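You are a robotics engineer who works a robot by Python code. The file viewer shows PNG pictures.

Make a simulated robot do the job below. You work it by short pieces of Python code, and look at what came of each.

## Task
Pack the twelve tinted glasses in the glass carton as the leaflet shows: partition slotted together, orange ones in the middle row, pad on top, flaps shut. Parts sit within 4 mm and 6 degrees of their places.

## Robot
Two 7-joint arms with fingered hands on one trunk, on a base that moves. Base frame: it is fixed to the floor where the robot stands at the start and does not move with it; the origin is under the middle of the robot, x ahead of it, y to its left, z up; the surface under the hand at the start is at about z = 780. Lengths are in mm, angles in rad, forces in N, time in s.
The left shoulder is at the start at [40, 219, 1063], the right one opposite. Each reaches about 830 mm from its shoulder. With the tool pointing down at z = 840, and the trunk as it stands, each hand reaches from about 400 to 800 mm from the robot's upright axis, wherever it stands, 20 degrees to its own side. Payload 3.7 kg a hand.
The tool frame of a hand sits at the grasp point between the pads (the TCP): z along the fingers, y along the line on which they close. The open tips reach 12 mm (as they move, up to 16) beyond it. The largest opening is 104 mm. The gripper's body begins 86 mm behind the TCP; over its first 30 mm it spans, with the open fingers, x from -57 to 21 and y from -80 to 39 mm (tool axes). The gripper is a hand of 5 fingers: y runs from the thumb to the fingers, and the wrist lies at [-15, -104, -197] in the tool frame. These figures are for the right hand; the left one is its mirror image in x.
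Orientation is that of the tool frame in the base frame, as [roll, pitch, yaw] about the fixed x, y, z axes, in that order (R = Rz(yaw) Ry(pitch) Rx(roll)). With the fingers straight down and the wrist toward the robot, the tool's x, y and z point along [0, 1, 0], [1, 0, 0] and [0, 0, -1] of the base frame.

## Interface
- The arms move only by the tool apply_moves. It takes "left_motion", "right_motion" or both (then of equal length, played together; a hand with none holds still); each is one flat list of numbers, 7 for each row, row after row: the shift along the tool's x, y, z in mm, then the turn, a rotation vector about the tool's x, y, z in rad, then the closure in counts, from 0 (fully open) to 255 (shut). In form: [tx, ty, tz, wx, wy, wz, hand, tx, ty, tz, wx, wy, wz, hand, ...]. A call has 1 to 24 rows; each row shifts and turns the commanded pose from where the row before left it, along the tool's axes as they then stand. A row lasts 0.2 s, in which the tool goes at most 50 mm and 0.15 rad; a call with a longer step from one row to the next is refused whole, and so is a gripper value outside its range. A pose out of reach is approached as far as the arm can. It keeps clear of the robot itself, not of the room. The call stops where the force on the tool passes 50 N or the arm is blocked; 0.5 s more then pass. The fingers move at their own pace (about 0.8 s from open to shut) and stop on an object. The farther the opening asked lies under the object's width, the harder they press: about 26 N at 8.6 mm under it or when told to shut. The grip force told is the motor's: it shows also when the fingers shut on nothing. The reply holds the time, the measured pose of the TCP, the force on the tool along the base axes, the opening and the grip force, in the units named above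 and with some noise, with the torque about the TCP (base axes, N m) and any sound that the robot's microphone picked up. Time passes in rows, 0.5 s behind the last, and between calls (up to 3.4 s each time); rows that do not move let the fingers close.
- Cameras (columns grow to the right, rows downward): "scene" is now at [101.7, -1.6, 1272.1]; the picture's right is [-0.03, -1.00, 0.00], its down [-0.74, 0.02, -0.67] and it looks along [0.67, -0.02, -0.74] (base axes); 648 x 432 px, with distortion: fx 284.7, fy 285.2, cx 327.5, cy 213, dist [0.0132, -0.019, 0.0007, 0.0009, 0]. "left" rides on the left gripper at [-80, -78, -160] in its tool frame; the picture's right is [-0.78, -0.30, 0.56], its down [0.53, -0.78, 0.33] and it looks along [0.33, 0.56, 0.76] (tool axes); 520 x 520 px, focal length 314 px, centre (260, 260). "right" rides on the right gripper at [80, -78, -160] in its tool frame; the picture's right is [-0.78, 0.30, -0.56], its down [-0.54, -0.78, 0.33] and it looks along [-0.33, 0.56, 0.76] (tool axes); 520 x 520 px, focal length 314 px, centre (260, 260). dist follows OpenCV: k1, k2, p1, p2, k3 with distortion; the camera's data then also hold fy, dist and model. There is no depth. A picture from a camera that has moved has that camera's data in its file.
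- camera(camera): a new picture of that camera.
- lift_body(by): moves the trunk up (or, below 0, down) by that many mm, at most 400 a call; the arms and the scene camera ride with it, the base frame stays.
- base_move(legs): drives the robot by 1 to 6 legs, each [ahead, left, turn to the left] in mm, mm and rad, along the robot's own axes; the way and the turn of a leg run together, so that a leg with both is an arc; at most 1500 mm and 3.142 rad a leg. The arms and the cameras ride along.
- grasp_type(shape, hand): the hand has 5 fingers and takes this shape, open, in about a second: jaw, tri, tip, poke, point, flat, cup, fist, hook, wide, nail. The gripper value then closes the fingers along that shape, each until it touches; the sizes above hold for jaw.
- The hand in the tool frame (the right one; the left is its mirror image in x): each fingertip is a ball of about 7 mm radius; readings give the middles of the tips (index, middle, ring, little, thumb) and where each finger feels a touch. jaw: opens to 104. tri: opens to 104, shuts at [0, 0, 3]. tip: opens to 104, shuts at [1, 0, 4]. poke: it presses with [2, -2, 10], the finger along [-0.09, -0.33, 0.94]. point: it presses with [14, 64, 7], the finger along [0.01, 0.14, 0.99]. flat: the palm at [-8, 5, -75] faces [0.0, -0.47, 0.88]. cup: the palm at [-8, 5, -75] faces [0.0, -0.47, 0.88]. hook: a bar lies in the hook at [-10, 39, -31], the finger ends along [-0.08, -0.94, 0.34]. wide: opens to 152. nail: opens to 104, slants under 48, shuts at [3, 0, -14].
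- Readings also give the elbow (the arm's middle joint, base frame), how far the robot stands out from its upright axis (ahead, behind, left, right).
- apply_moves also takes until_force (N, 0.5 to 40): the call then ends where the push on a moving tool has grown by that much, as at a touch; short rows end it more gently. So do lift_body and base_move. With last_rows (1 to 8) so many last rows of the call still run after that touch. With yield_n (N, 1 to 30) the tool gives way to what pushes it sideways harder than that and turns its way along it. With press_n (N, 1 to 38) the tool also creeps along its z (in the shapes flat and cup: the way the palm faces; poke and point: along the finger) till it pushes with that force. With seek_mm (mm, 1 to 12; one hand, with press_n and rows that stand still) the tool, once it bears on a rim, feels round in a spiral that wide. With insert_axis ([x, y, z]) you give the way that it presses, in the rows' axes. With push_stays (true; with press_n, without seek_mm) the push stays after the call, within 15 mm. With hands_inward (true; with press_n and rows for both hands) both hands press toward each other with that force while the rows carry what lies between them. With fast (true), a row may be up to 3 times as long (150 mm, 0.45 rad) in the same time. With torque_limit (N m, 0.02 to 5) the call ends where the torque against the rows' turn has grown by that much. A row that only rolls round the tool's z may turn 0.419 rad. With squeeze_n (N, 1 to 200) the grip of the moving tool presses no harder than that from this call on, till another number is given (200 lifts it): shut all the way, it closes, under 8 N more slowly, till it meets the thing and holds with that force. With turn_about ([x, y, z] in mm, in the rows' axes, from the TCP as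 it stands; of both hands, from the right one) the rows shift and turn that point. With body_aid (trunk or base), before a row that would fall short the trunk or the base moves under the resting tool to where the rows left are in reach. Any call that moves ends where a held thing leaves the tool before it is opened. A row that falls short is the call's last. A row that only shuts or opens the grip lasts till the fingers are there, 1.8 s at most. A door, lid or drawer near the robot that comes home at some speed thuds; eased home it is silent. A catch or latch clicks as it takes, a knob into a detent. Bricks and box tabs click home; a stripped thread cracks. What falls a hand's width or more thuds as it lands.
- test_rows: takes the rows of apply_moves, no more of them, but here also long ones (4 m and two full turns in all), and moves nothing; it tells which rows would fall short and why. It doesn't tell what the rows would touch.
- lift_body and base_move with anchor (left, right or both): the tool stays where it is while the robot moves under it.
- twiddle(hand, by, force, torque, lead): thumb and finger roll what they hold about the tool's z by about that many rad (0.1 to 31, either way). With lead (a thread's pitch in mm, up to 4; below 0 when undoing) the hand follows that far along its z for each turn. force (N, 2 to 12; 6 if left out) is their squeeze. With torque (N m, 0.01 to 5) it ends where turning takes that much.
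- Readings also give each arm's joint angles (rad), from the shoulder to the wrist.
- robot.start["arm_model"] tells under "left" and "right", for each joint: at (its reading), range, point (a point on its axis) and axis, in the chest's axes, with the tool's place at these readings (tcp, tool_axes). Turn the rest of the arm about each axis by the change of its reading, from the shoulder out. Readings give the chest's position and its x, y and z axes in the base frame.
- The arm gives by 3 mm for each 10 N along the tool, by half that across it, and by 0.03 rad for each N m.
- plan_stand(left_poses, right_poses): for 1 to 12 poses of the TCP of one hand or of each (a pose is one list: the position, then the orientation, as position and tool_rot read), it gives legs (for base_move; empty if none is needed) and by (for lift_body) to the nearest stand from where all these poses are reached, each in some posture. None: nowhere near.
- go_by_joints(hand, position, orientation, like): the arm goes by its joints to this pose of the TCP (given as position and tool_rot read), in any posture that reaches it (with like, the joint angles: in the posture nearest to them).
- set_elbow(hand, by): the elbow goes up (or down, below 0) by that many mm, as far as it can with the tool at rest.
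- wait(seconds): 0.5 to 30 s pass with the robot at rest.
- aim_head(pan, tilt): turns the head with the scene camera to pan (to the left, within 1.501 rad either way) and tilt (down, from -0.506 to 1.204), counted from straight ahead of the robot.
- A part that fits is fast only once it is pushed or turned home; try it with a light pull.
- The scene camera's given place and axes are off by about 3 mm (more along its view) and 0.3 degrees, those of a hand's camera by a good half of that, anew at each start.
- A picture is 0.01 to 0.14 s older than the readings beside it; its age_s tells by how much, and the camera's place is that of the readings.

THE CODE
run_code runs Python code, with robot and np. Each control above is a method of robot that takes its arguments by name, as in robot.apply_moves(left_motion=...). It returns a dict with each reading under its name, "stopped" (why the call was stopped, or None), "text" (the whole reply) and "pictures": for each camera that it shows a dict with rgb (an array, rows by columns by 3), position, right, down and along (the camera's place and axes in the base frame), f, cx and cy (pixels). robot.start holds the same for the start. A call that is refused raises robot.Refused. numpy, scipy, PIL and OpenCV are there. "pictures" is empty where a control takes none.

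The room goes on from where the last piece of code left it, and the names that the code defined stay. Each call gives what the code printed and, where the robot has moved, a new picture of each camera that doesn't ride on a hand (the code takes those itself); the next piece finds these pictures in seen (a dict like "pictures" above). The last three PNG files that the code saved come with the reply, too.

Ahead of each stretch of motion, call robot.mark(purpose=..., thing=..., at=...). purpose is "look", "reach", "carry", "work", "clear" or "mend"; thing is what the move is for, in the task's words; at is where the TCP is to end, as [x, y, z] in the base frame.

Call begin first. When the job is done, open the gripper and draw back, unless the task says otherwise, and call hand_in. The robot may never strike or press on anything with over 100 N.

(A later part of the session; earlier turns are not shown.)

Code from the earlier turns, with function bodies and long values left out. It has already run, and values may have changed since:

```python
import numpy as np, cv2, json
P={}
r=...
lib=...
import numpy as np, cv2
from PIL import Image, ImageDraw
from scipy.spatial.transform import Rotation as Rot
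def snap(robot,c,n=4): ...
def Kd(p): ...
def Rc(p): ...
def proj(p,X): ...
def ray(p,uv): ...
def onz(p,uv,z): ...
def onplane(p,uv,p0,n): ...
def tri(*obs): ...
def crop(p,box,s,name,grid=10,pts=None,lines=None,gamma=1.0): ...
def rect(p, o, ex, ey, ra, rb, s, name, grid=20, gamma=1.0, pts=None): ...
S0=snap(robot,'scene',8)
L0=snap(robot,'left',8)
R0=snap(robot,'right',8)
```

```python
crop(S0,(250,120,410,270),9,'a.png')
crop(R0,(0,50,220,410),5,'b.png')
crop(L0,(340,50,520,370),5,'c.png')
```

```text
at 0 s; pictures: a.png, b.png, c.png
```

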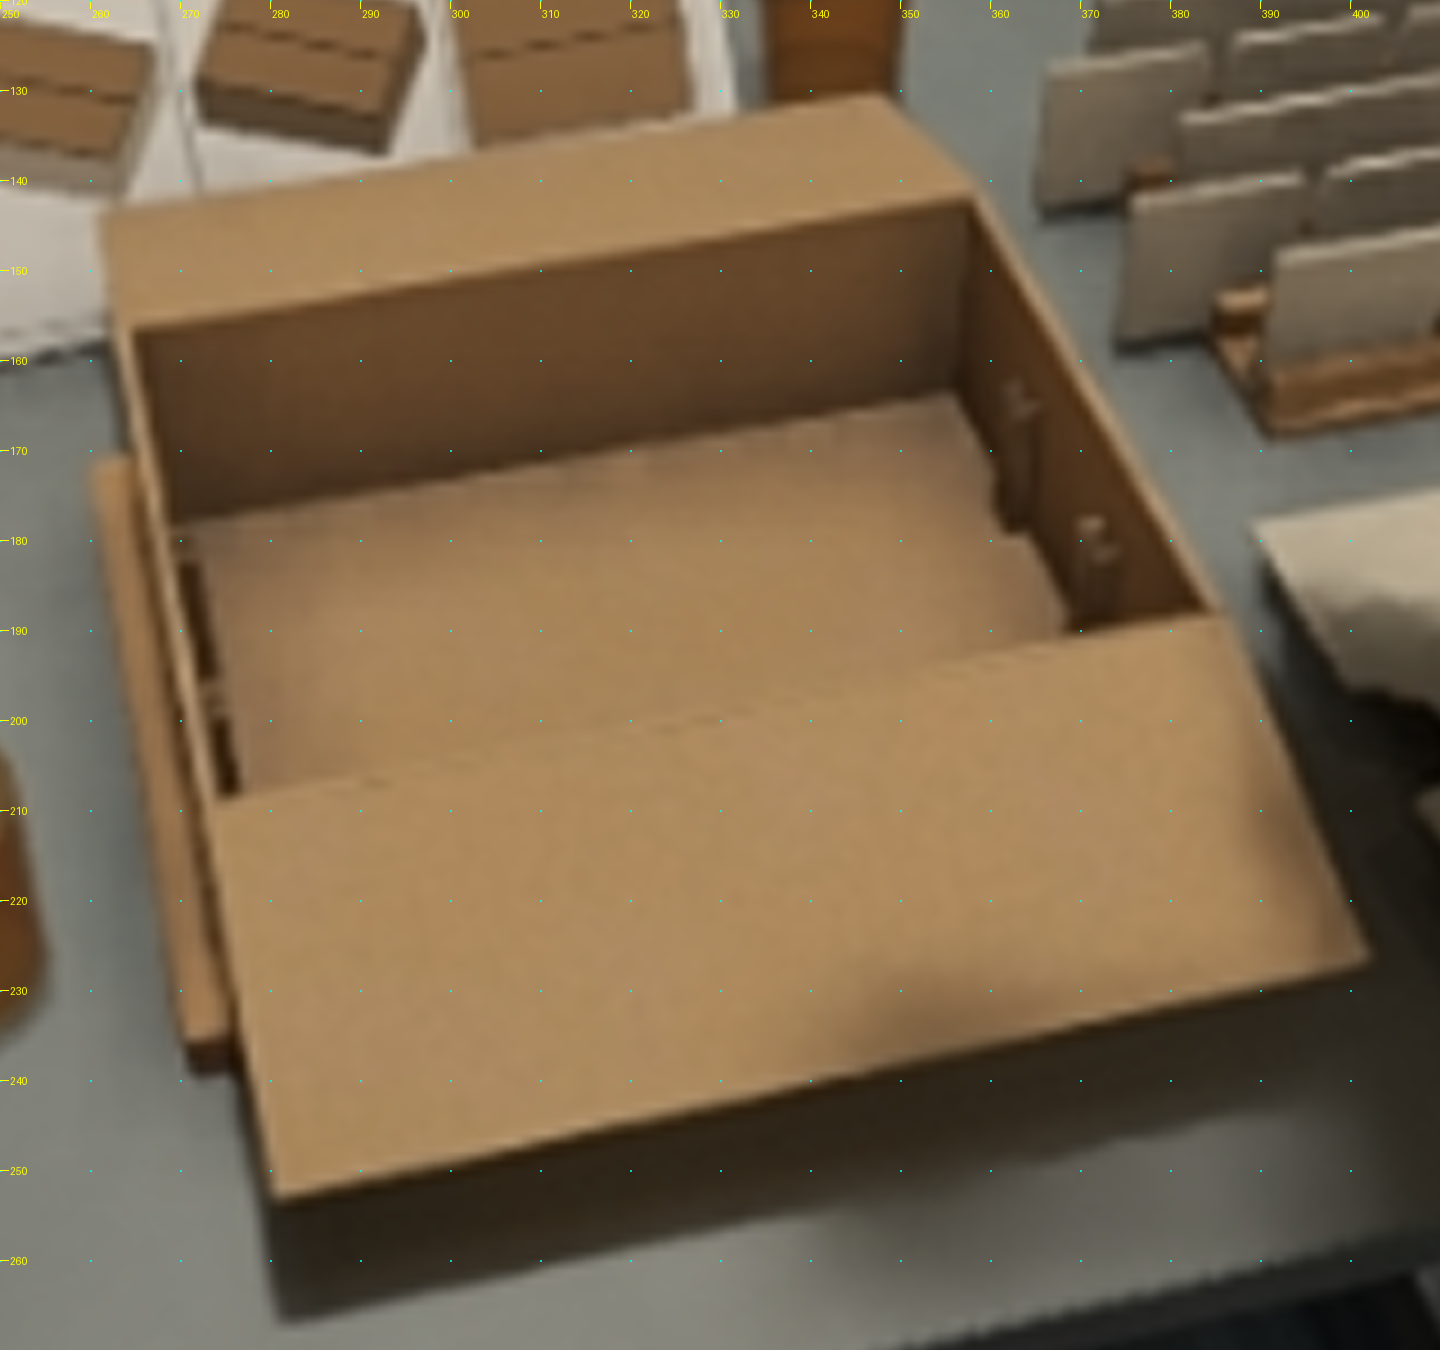

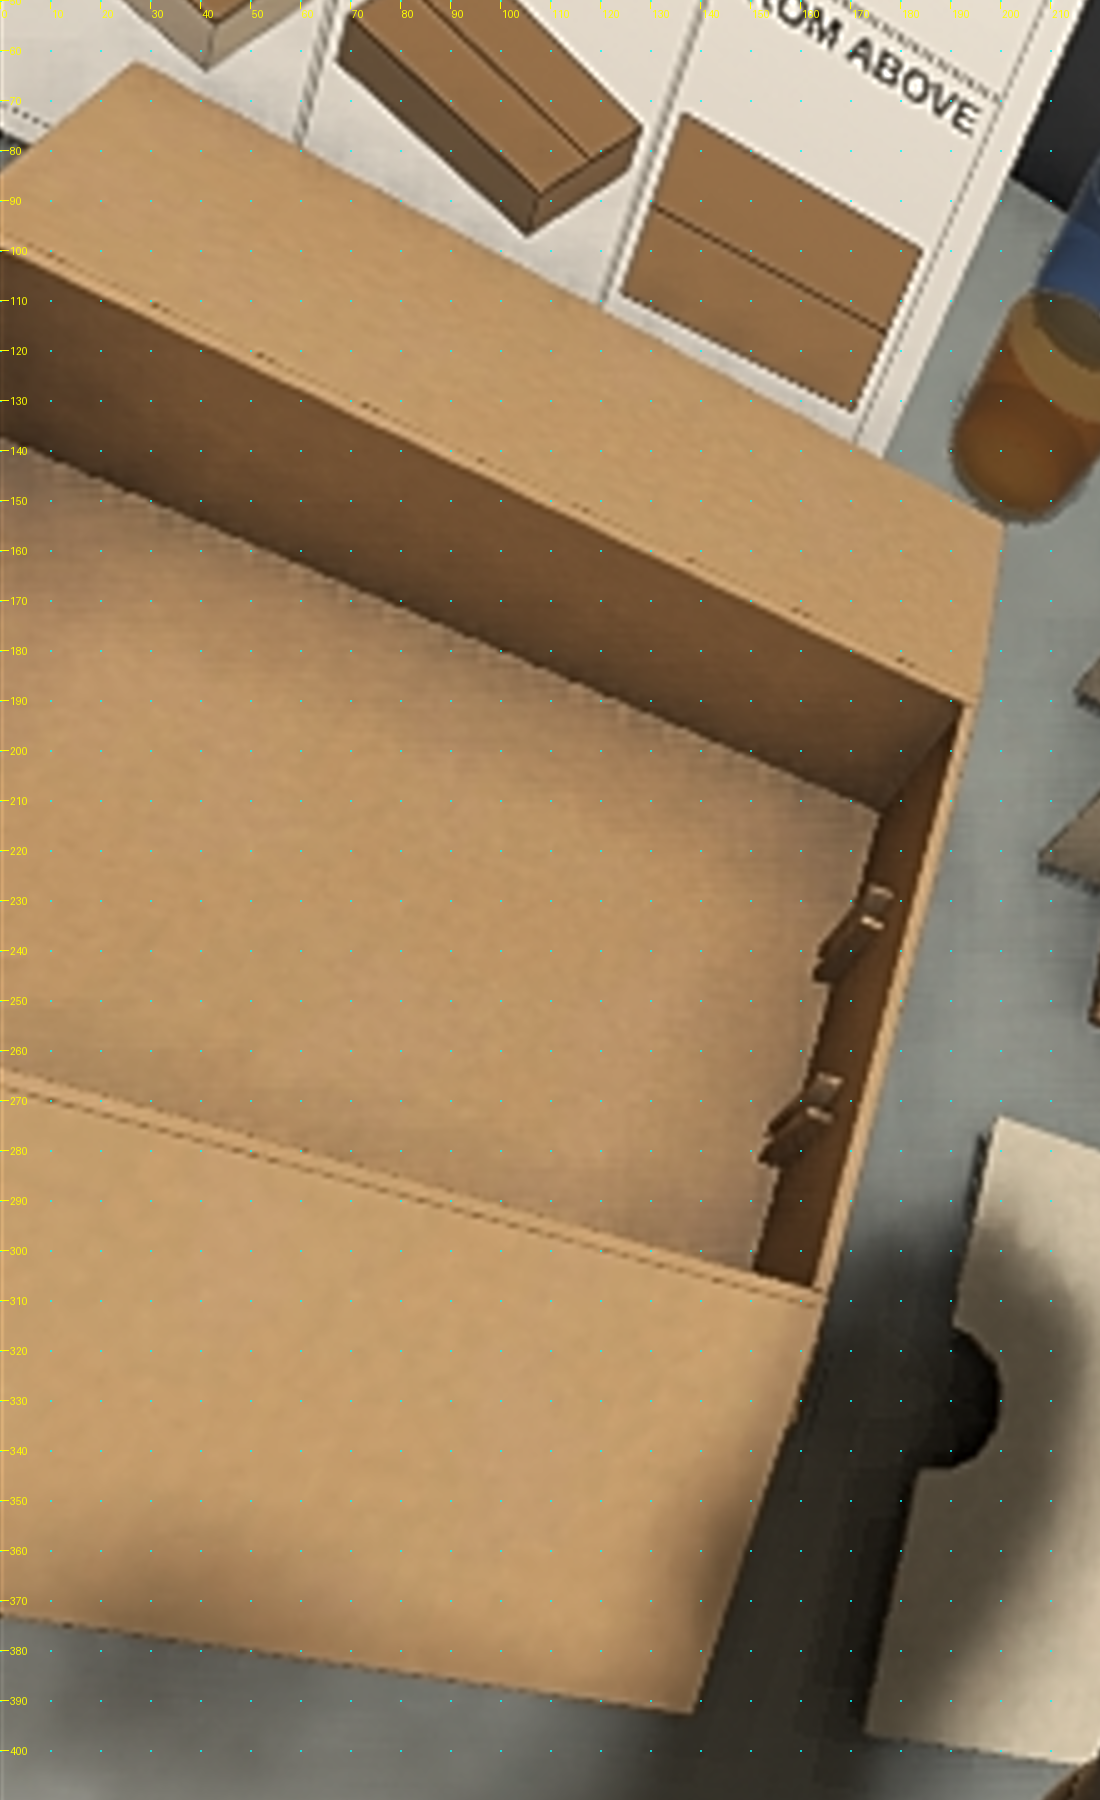

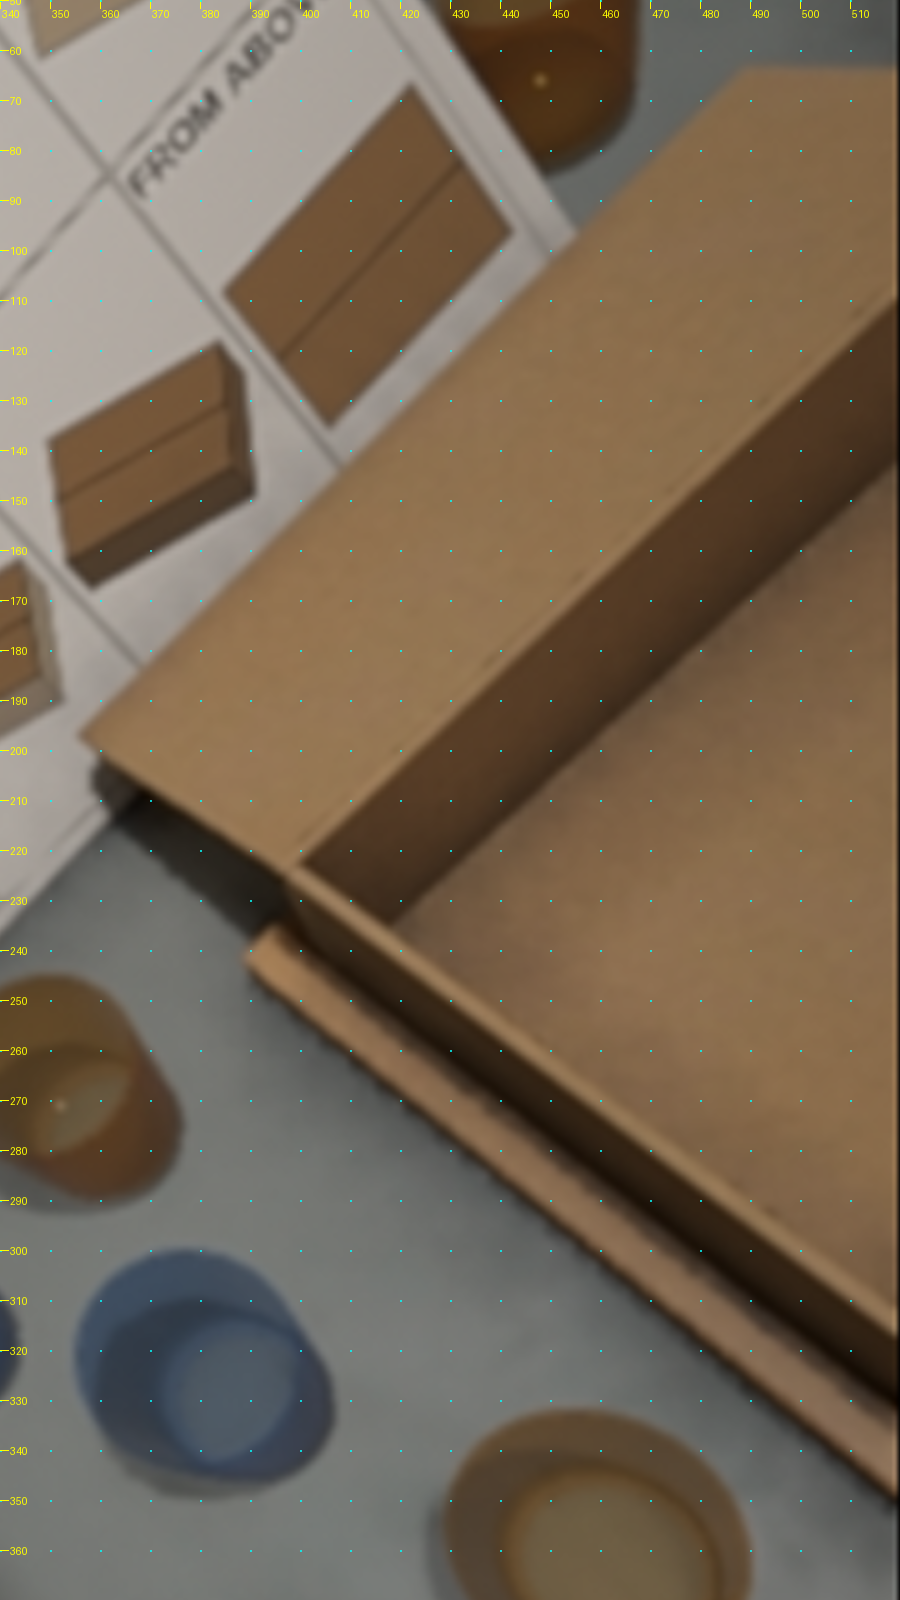

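```python
def T(n,*o):
    X,e=tri(*o); print(n,X,e); return X
farflapL=T('farflapL',(S0,(260.7,143.5)),(R0,(27.5,61.8)),(L0,(355.3,196.6)))
farflapR=T('farflapR',(S0,(348,130.2)),(R0,(200.7,154.6)),(L0,(489,63)))
inFR=T('inner top far right',(S0,(358,141.9)),(R0,(192.5,191)))
inFL=T('inner top far left',(S0,(264.8,156.5)),(L0,(399.5,222.4)))
inNR=T('inner top near right',(S0,(384.5,188)),(R0,(162.5,307.6)))
flFR=T('floor far right',(S0,(356,163.6)),(R0,(176,212.2)))
nflR=T('near flap right',(S0,(402.2,226.7)),(R0,(138.4,392.6)))
padFL=T('pad far left',(S0,(388.8,178.1)),(R0,(199.6,273.3)))
padNL=T('pad near left',(S0,(420.7,231.7)),(R0,(172.8,396.3)))
padNR=T('pad near right',(S0,(515.5,210)),(R0,(312,416.5)))
T('table near right',(S0,(530.8,227.5)),(R0,(311.5,444.5)))
T('table far right',(S0,(409,98.5)),(R0,(319,161.5)))
T('s5 left',(S0,(372.2,119.5)),(R0,(246.5,164.3)))
T('s4 left',(S0,(366.5,127.6)),(R0,(228.6,172.2)))
T('s3 left',(S0,(381.2,133.2)),(R0,(241,197)))
T('s2 left',(S0,(375.6,142.2)),(R0,(221.6,207.3)))
T('s1 left',(S0,(391.7,148.5)),(R0,(234.6,234.5)))
T('s2 left bot',(S0,(373.8,158)),(R0,(207.5,221.5)))
T('s4 left bot',(S0,(365,143)),(R0,(215,188)))
T('rack near left bot',(S0,(391,168.6)),(R0,(218,254)))
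T('rack near right bot',(S0,(448,159)),(R0,(298,284.5)))
T('rib a',(S0,(362.8,163)),(R0,(176,228)))
T('rib b',(S0,(364.3,165)),(R0,(174.3,234.3)))
T('rib c',(S0,(371.2,178.2)),(R0,(165.7,266)))
T('rib d',(S0,(372.8,181.2)),(R0,(163.7,272.3)))
T('bar far left',(S0,(259.8,171.3)),(L0,(388.5,241.5)))
```

```text
farflapL [747.18 160.98 832.35] [[-0.6, 0.9], [0.1, -1.7], [1.2, -1.3]]
farflapR [805.15 -73.22 831.32] [[-1.4, 1.3], [1.2, -0.6], [1.9, -2.6]]
inner top far right [701.49 -90.7  867.16] [[-0.6, -0.1], [0.8, 0.9]]
inner top far left [660.52 136.51 855.76] [[-1.0, 0.6], [1.1, -2.0]]
inner top near right [ 543.33 -132.2   858.23] [[-0.8, -0.0], [1.2, 0.9]]
floor far right [705.88 -91.37 796.68] [[-0.6, -0.1], [0.7, 0.8]]
near flap right [ 457.28 -157.52  833.03] [[-0.9, 0.0], [1.3, 0.9]]
pad far left [ 632.26 -164.64  807.83] [[-0.7, -0.0], [0.9, 0.7]]
pad near left [ 472.32 -207.09  796.35] [[-0.8, 0.1], [1.1, 0.7]]
pad near right [ 527.28 -434.08  797.15] [[-1.3, 0.5], [1.6, 0.6]]
table near right [ 493.53 -463.43  775.32] [[-1.4, 0.5], [1.7, 0.7]]
table far right [1060.02 -306.76  798.  ] [[-1.3, 0.2], [1.5, 1.0]]
s5 left [ 821.74 -141.66  857.99] [[-0.9, -0.1], [1.0, 1.2]]
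s4 left [ 783.71 -122.25  856.16] [[-0.6, -0.1], [0.7, 0.9]]
s3 left [ 761.1  -158.74  852.47] [[-0.8, -0.0], [0.9, 0.9]]
s2 left [ 721.45 -139.02  851.71] [[-0.6, -0.1], [0.7, 0.7]]
s1 left [ 695.12 -175.59  850.18] [[-0.7, 0.0], [1.0, 0.8]]
s2 left bot [ 721.68 -139.94  801.97] [[-0.8, -0.1], [0.9, 0.9]]
s4 left bot [ 784.18 -122.93  807.29] [[-0.7, -0.1], [0.8, 0.9]]
rack near left bot [ 687.32 -181.62  792.49] [[-0.9, 0.0], [1.1, 0.9]]
rack near right bot [ 736.5  -351.19  782.03] [[-0.8, 0.3], [1.0, 0.4]]
rib a [ 656.5  -100.38  837.  ] [[-0.7, -0.1], [0.9, 0.9]]
rib b [ 644.83 -102.49  840.03] [[-0.7, -0.1], [0.9, 0.9]]
rib c [ 600.49 -114.04  836.42] [[-0.6, -0.1], [0.9, 0.8]]
rib d [ 592.47 -116.53  834.31] [[-0.8, -0.1], [1.1, 1.0]]
bar far left [672.66 159.25 801.25] [[-0.8, 0.4], [0.8, -1.4]]
at 0 s; pictures: none, as the robot has not moved
```

```python
from scipy.optimize import least_squares
def corr(p,c):
    # c: 3 shift (camera axes), 3 rotation (camera axes)
    q=dict(p); R=Rc(p)
    q['position']=np.array(p['position'])+R.T@np.array(c[:3])
    R2=(R.T@Rot.from_rotvec(c[3:6]).as_matrix()).T
    q['right'],q['down'],q['along']=R2
    return q
cams={'S':S0,'R':R0,'L':L0}
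obs={
'ffL':dict(S=(260.7,143.5),R=(27.5,61.8),L=(355.3,196.6)),
'ffR':dict(S=(348,130.2),R=(200.7,154.6),L=(489,63)),
'inFR':dict(S=(358,141.9),R=(192.5,191)),
'inFL':dict(S=(264.8,156.5),L=(399.5,222.4)),
'inNR':dict(S=(384.5,188),R=(162.5,307.6)),
'flFR':dict(S=(356,163.6),R=(176,212.2)),
'nfR':dict(S=(402.2,226.7),R=(138.4,392.6)),
'pFL':dict(S=(388.8,178.1),R=(199.6,273.3)),
'pNL':dict(S=(420.7,231.7),R=(172.8,396.3)),
'pNR':dict(S=(515.5,210),R=(312,416.5)),
'tNR':dict(S=(530.8,227.5),R=(311.5,444.5)),
's5':dict(S=(372.2,119.5),R=(246.5,164.3)),
's4':dict(S=(366.5,127.6),R=(228.6,172.2)),
's3':dict(S=(381.2,133.2),R=(241,197)),
's2':dict(S=(375.6,142.2),R=(221.6,207.3)),
's1':dict(S=(391.7,148.5),R=(234.6,234.5)),
'rNL':dict(S=(391,168.6),R=(218,254)),
'rNR':dict(S=(448,159),R=(298,284.5)),
'ra':dict(S=(362.8,163),R=(176,228)),
'rd':dict(S=(372.8,181.2),R=(163.7,272.3)),
'bar':dict(S=(259.8,171.3),L=(388.5,241.5)),
'lf1':dict(S=(181,173),L=(273,307)),
}
groups=[['ffL','ffR'],['inFR','inFL','inNR'],['pFL','pNL','pNR'],['s5','s4','s3','s2','s1'],['tNR','rNL','rNR'],['ra','rd']]
names=list(obs)
X0=np.array([tri(*[(cams[c],uv) for c,uv in obs[n].items()])[0] for n in names])
def res(x):
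    cc={k:corr(cams[k],x[6*i:6*i+6]) for i,k in enumerate('SRL')}
    X=dict(zip(names,x[18:].reshape(-1,3))); r=[]
    for n in names:
        for c,uv in obs[n].items(): r+=list((proj(cc[c],X[n])[0]-uv)/0.35)
    for g in groups:
        m=np.mean([X[n][2] for n in g]); r+=[(X[n][2]-m)/0.3 for n in g]
    r+=list(x[0:6]/np.array([2,2,4,.005,.005,.005]))
    r+=list(x[6:12]/np.array([1.2,1.2,2,.003,.003,.003]))
    r+=list(x[12:18]/np.array([1.2,1.2,2,.003,.003,.003]))
    return np.array(r)
s=least_squares(res,np.r_[np.zeros(18),X0.ravel()],loss='soft_l1',x_scale='jac')
print(s.cost)
with np.printoptions(precision=4): print(s.x[:18].reshape(3,6))
for n,X in zip(names,s.x[18:].reshape(-1,3)): print(n,X)
CS,CR,CL=s.x[:18].reshape(3,6)
S,R,L=corr(S0,CS),corr(R0,CR),corr(L0,CL)
X=dict(zip(names,s.x[18:].reshape(-1,3)))
for a,b in [('inFR','inFL'),('inFR','inNR'),('pFL','pNL'),('pNR','pNL'),('ffR','ffL'),('s5','s1'),('rNR','rNL')]:
    d=X[a]-X[b]; print(a,b,np.linalg.norm(d),np.degrees(np.arctan2(d[1],d[0])))
```

```text
9.697598445143564
[[-0.7065  0.0619  1.4807 -0.0066 -0.0035 -0.002 ]
 [ 0.3842  0.1247 -0.3386 -0.0003 -0.0002  0.0009]
 [ 0.0312  0.1019  0.3533  0.0002  0.0005 -0.0003]]
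ffL [750.71 163.31 826.1 ]
ffR [807.96 -72.63 826.12]
inFR [716.27 -90.69 850.04]
inFL [661.94 138.38 850.02]
inNR [ 546.35 -132.15  850.01]
flFR [718.   -91.03 779.92]
nfR [ 457.94 -157.42  826.83]
pFL [ 640.59 -166.66  792.72]
pNL [ 472.6  -206.67  792.63]
pNR [ 527.8  -434.62  792.71]
tNR [ 493.31 -462.66  772.51]
s5 [ 848.1  -144.55  835.54]
s4 [ 805.58 -124.08  835.55]
s3 [ 777.5  -161.29  835.54]
s2 [ 735.4  -140.88  835.55]
s1 [ 706.5  -178.22  835.56]
rNL [ 700.53 -185.06  772.57]
rNR [ 742.34 -354.47  772.53]
ra [ 665.6  -100.22  823.33]
rd [ 597.82 -116.38  823.34]
bar [674.69 161.16 794.32]
lf1 [690.31 374.82 778.9 ]
inFR inFL 235.42140539451628 -76.6572958573983
inFR inNR 174.90170097306998 13.714662101478206
pFL pNL 172.6873608423506 13.396877396670318
pNR pNL 234.53461569316224 -76.38774511670196
ffR ffL 242.7845941660767 -76.36168134203125
s5 s1 145.55042709786127 13.377339700677807
rNR rNL 174.49828561140933 -76.13421186052061
at 0 s; pictures: none, as the robot has not moved
```

```python
TH=np.radians(13.5); EV=np.array([np.cos(TH),np.sin(TH),0]); EU=np.array([np.sin(TH),-np.cos(TH),0]); EZ=np.array([0,0,1.])
O=np.array([604.1,3.1,0])
def W(u,v,z): return O+u*EU+v*EV+z*EZ
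def UV(X): X=np.array(X,float)-O; return np.array([X@EU,X@EV,X[2]])
for n in names: print(n,UV(X[n]))
rect(S,W(0,0,775),EU,EV,(-480,480),(-280,480),1.8,'a.png',grid=50,gamma=0.8)
crop(S,(130,145,270,300),9,'b.png',gamma=0.8)
crop(L,(250,230,520,520),5,'c.png',gamma=0.7)
```

```text
ffL [-121.55  179.96  826.1 ]
ffR [121.23 180.55 826.12]
inFR [117.38  87.17 850.04]
inFL [-118.04   87.82  850.02]
inNR [118.03 -87.73 850.01]
flFR [118.12  88.78 779.92]
nfR [ 121.96 -179.6   826.83]
pFL [173.59  -4.15 792.72]
pNL [ 173.28 -176.83  792.63]
pNR [ 407.81 -176.37  792.71]
tNR [ 427.03 -216.46  772.51]
s5 [200.53 202.79 835.54]
s4 [170.7  166.22 835.55]
s3 [200.33 130.24 835.54]
s2 [170.65  94.06 835.55]
s1 [200.22  57.24 835.56]
rNL [205.47  49.84 772.57]
rNR [379.96  50.95 772.53]
ra [114.82  35.68 823.33]
rd [114.71 -34.   823.34]
bar [-137.21  105.54  794.32]
lf1 [-341.33  170.6   778.9 ]
at 0 s; pictures: a.png, b.png, c.png
```

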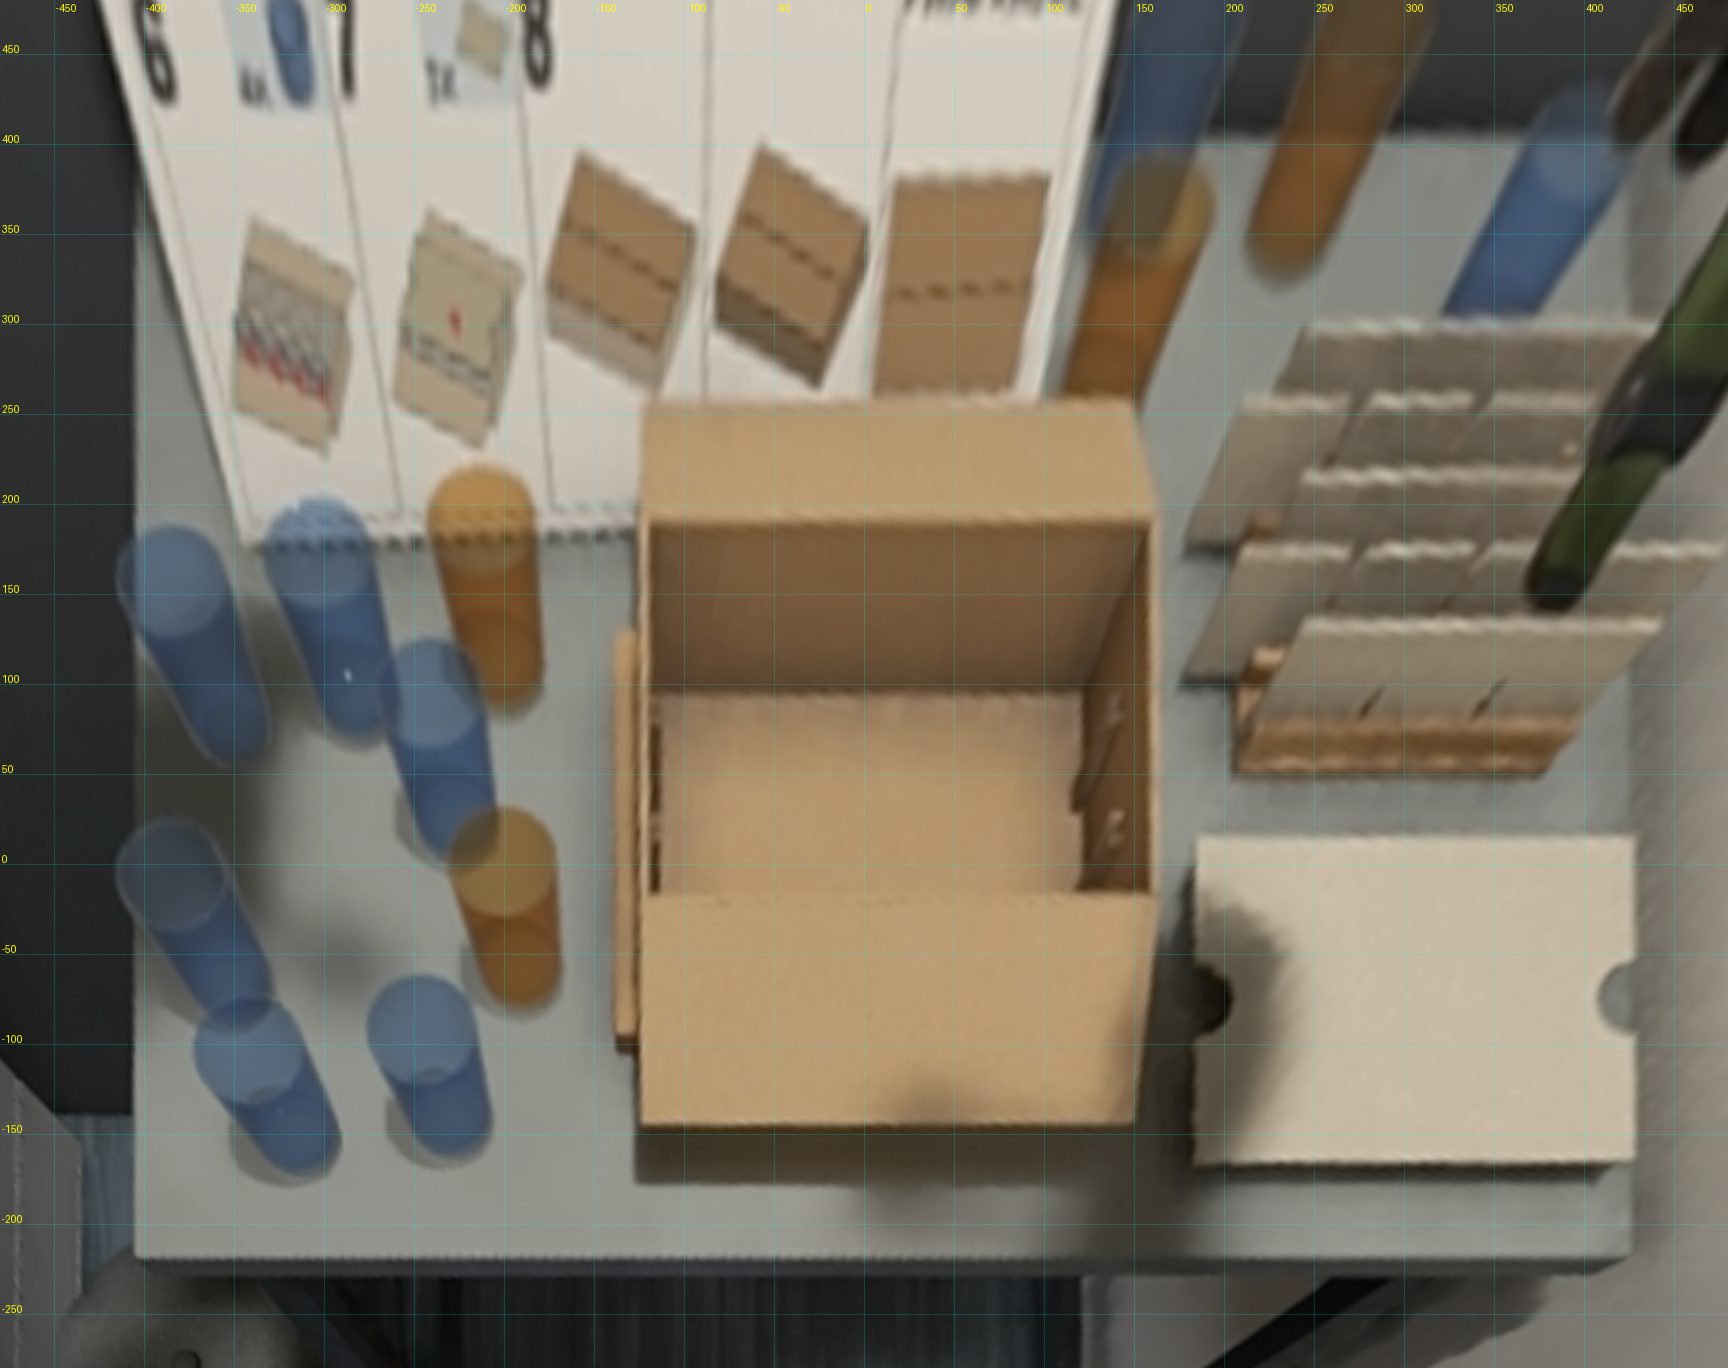

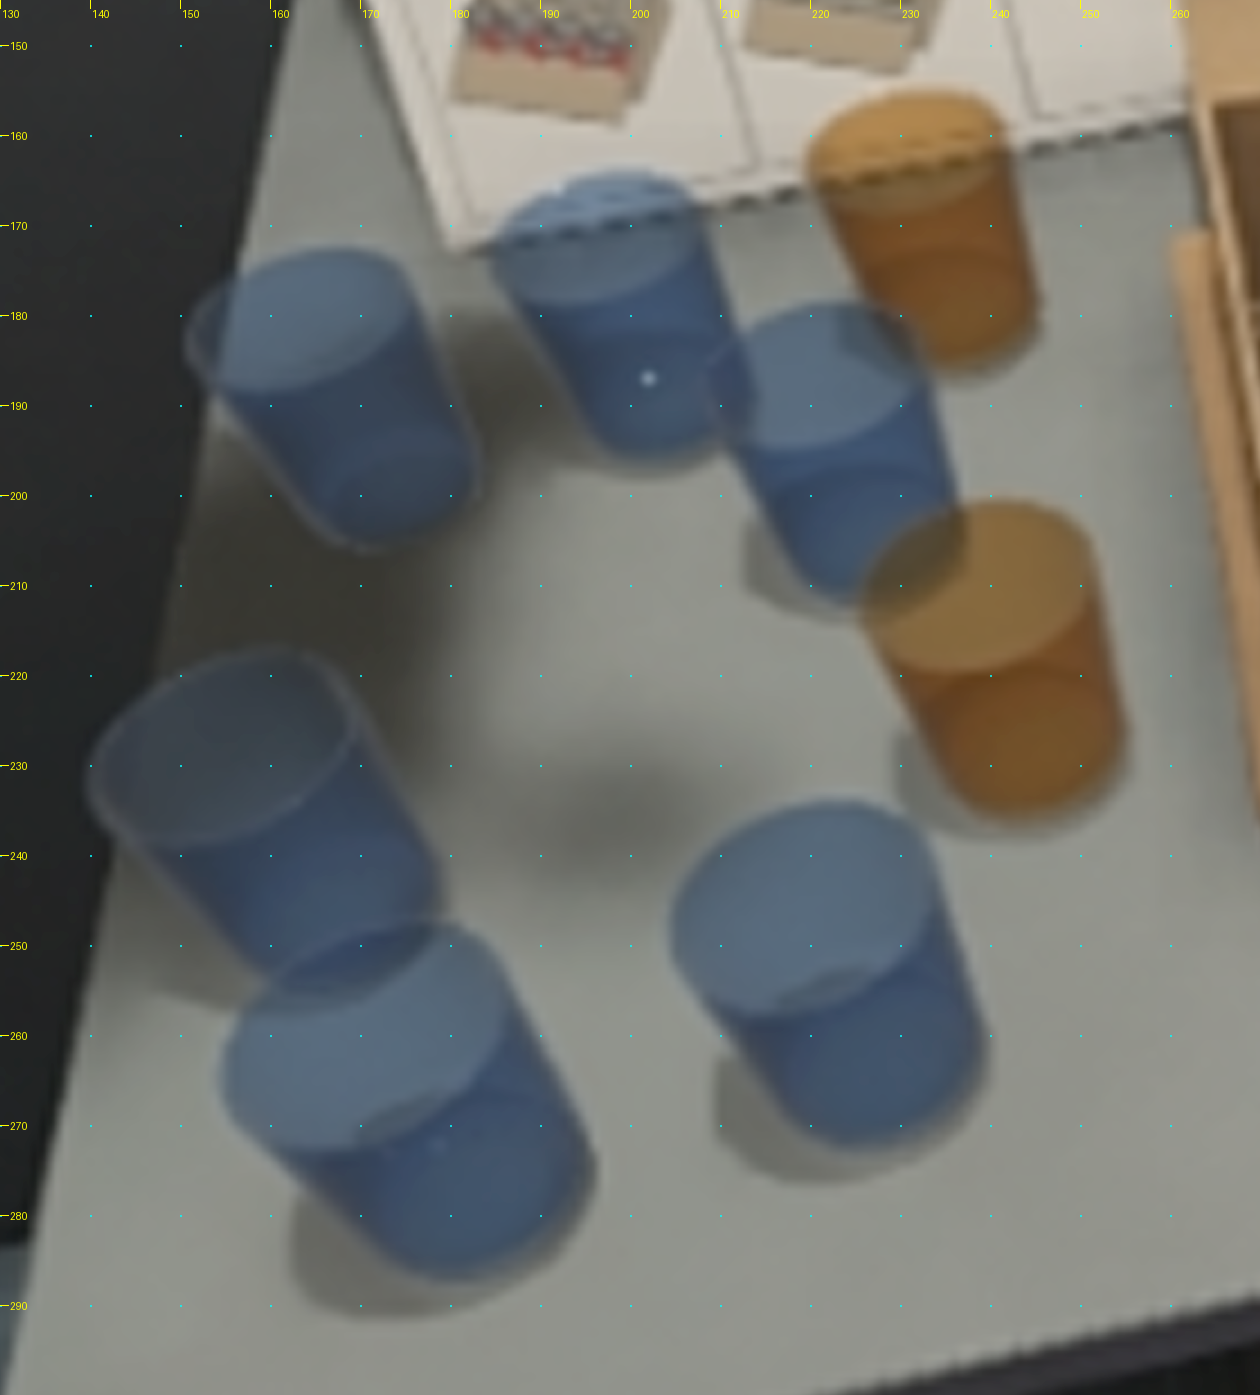

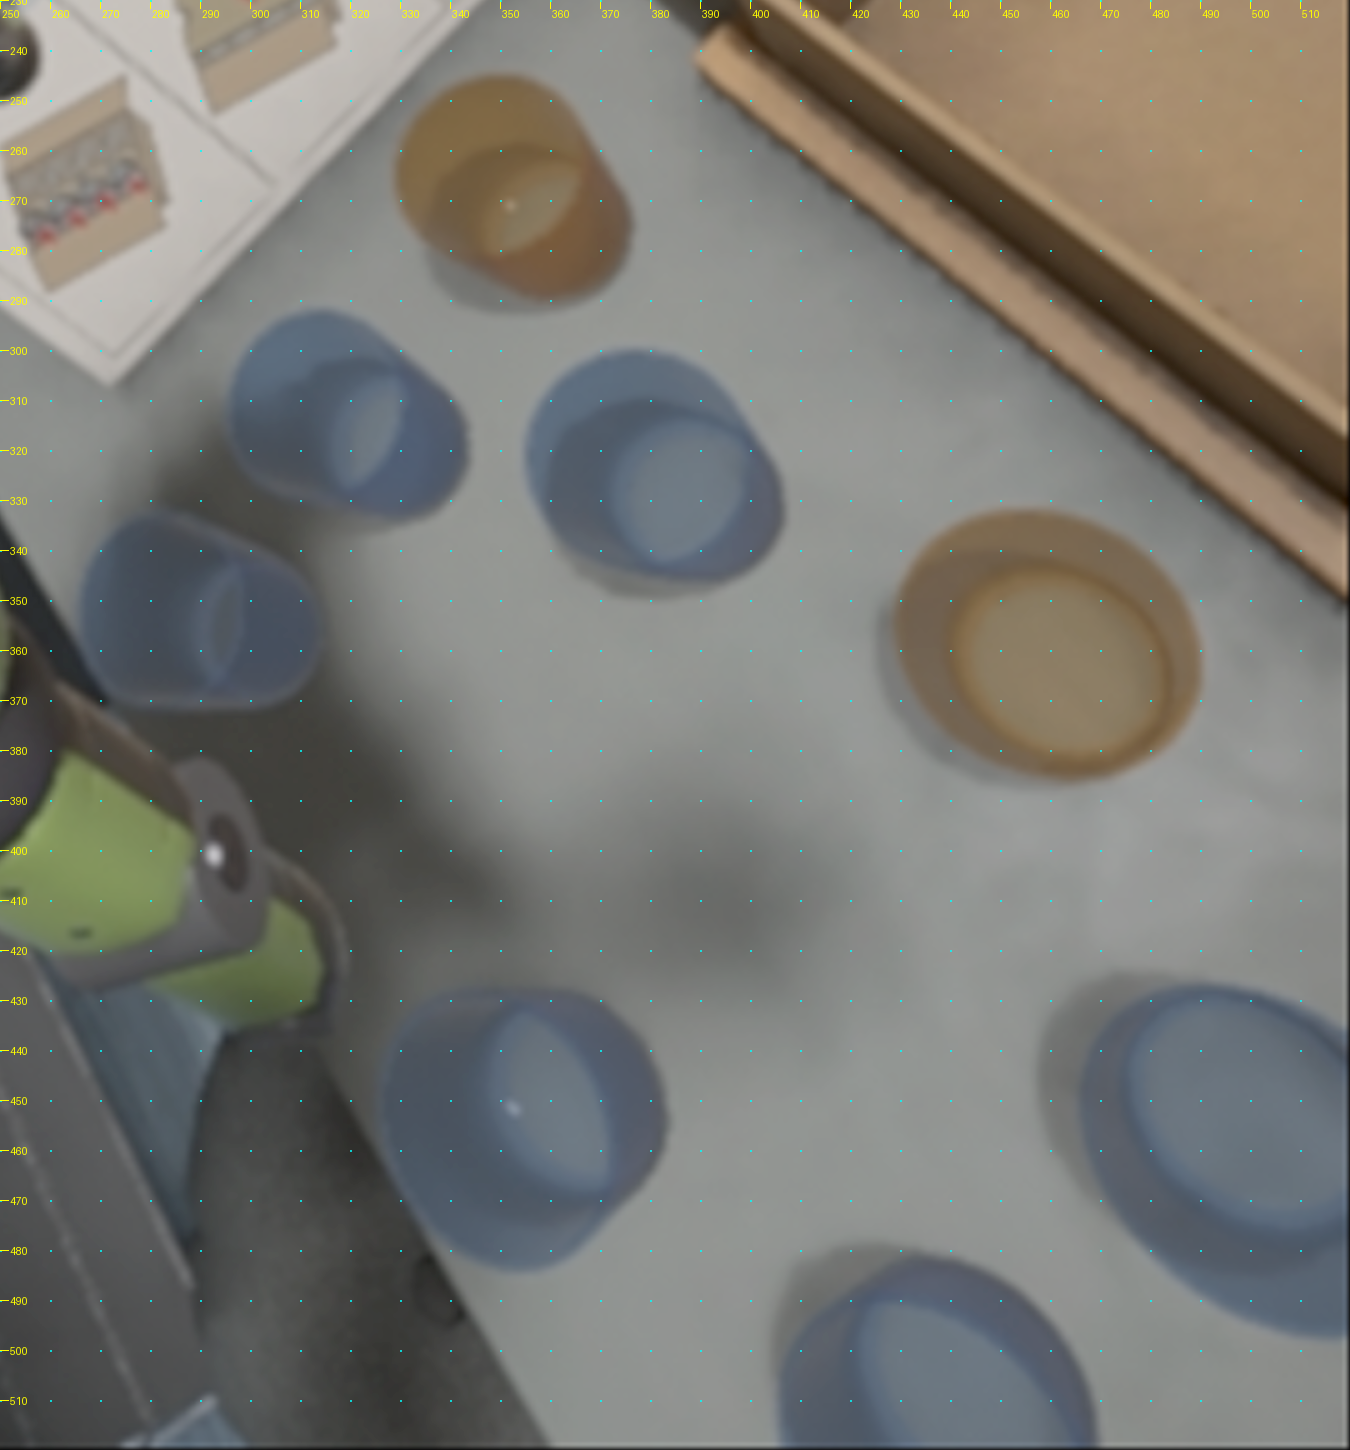

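```python
from scipy.ndimage import map_coordinates, gaussian_filter
from scipy.spatial import ConvexHull
def chroma(p,col):
    a=np.log(p['rgb'].astype(float)+8)
    c=a[...,2]-a[...,0]
    return gaussian_filter(c if col=='B' else -c,0.6)
ang=np.linspace(0,2*np.pi,48,endpoint=False)
def gl_pts(u,v,rt,rb,zt,zb):
    top=np.array([W(u+rt*np.cos(a),v+rt*np.sin(a),zt) for a in ang]); bot=np.array([W(u+rb*np.cos(a),v+rb*np.sin(a),zb) for a in ang])
    return np.r_[top,bot]
def gl_edges(p,col,g,dims,rng=2.5,thr=0.03):
    pts=gl_pts(g[0],g[1],*dims); q=proj(p,pts); h=ConvexHull(q).vertices
    C=chroma(p,col); out=[]; cen=q.mean(0)
    for k,i in enumerate(h):
        t=q[h[(k+1)%len(h)]]-q[i]; t2=q[i]-q[h[k-1]]
        t=t/np.linalg.norm(t)+t2/np.linalg.norm(t2); n=np.array([t[1],-t[0]]); n/=np.linalg.norm(n)
        if n@(q[i]-cen)<0: n=-n
        ss=np.arange(-rng,rng+.01,0.1); xy=q[i]+ss[:,None]*n
        if xy.min()<1 or xy[:,0].max()>C.shape[1]-2 or xy[:,1].max()>C.shape[0]-2: continue
        pr=map_coordinates(C,[xy[:,1],xy[:,0]],order=3,prefilter=False); d=-np.gradient(pr,0.1); j=d.argmax()
        if d[j]>thr and 0<j<len(ss)-1: out.append((i,xy[j],n))
    return out
G={'B1':(-353,77),'B2':(-280,95),'O1':(-201,108),'B3':(-226,25),'O2':(-191,-55),'B4':(-353,-68),'B5':(-313,-148),'B6':(-230,-140)}
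for n,uvS,uvR in [('B7',(339,98),(230.8,91)),('O3',(343.4,113),(215.5,121.3)),('O4',(365.8,95),(269.3,118.5)),('B8',(402,99),(306.3,165.3))]:
    x=UV(tri((S,uvS),(R,uvR))[0]); print(n,x); G[n]=tuple(x[:2])
dims=np.array([26,22,838,775.])
gn=list(G); gx=np.array([G[n] for n in gn],float)
for it,rng in enumerate([4,3,2,1.5]):
    E=[(k,p,gl_edges(p,n[0],gx[k],dims,rng)) for k,n in enumerate(gn) for p in ([S,L] if k<8 else [S,R])]
    def res(x):
        r=[]
        for k,p,e in E:
            if not e: continue
            q=proj(p,gl_pts(*x[4+2*k:6+2*k],*x[:4]))
            r+=[(q[i]-xy)@n for i,xy,n in e]
        return np.array(r)
    s=least_squares(res,np.r_[dims,gx.ravel()],loss='cauchy',f_scale=0.4)
    dims=s.x[:4]; gx=s.x[4:].reshape(-1,2); print(dims,np.median(abs(s.fun)))
G=dict(zip(gn,gx)); 
for n in G: print(n,G[n],W(*G[n],0))
def gl_lines(G,dims): 
    Ls=[]
    for n in G:
        q=gl_pts(*G[n],*dims); Ls+=[np.r_[q[:48],q[:1]],np.r_[q[48:],q[48:49]]]
    return Ls
crop(S,(130,80,430,300),6,'a.png',grid=0,lines=gl_lines(G,dims))
crop(L,(250,230,520,520),4,'b.png',grid=0,gamma=0.7,lines=gl_lines(G,dims))
crop(R,(180,70,330,200),6,'c.png',grid=0,gamma=0.7,lines=gl_lines({n:G[n] for n in gn[8:]},dims))
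```

```text
B7 [142.93 348.49 837.64]
O3 [127.81 249.78 841.14]
O4 [233.07 346.88 836.33]
B8 [323.11 269.74 848.57]
[ 25.58  21.45 840.26 781.94] 0.24248830838788454
[ 26.38  21.55 839.97 782.61] 0.2365193687429692
[ 26.39  21.53 839.92 782.53] 0.2110493017657282
[ 26.4   21.51 839.95 782.57] 0.20280963063773316
B1 [-348.97   71.71] [592.36 359.17   0.  ]
B2 [-278.12   85.43] [622.24 293.48   0.  ]
O1 [-199.13  101.5 ] [656.31 220.43   0.  ]
B3 [-223.82   18.03] [569.39 224.94   0.  ]
O2 [-188.8  -62.8] [498.96 172.02   0.  ]
B4 [-347.57  -69.59] [455.29 324.82   0.  ]
B5 [-312.02 -153.85] [381.66 270.58   0.  ]
B6 [-227.56 -143.71] [411.24 190.83   0.  ]
B7 [141.84 345.51] [973.17 -54.16   0.  ]
O3 [128.08 252.07] [879.11 -62.6    0.  ]
O4 [231.08 341.84] [ 990.44 -141.8     0.  ]
B8 [321.17 260.78] [ 932.65 -248.32    0.  ]
at 0 s; pictures: a.png, b.png, c.png
```

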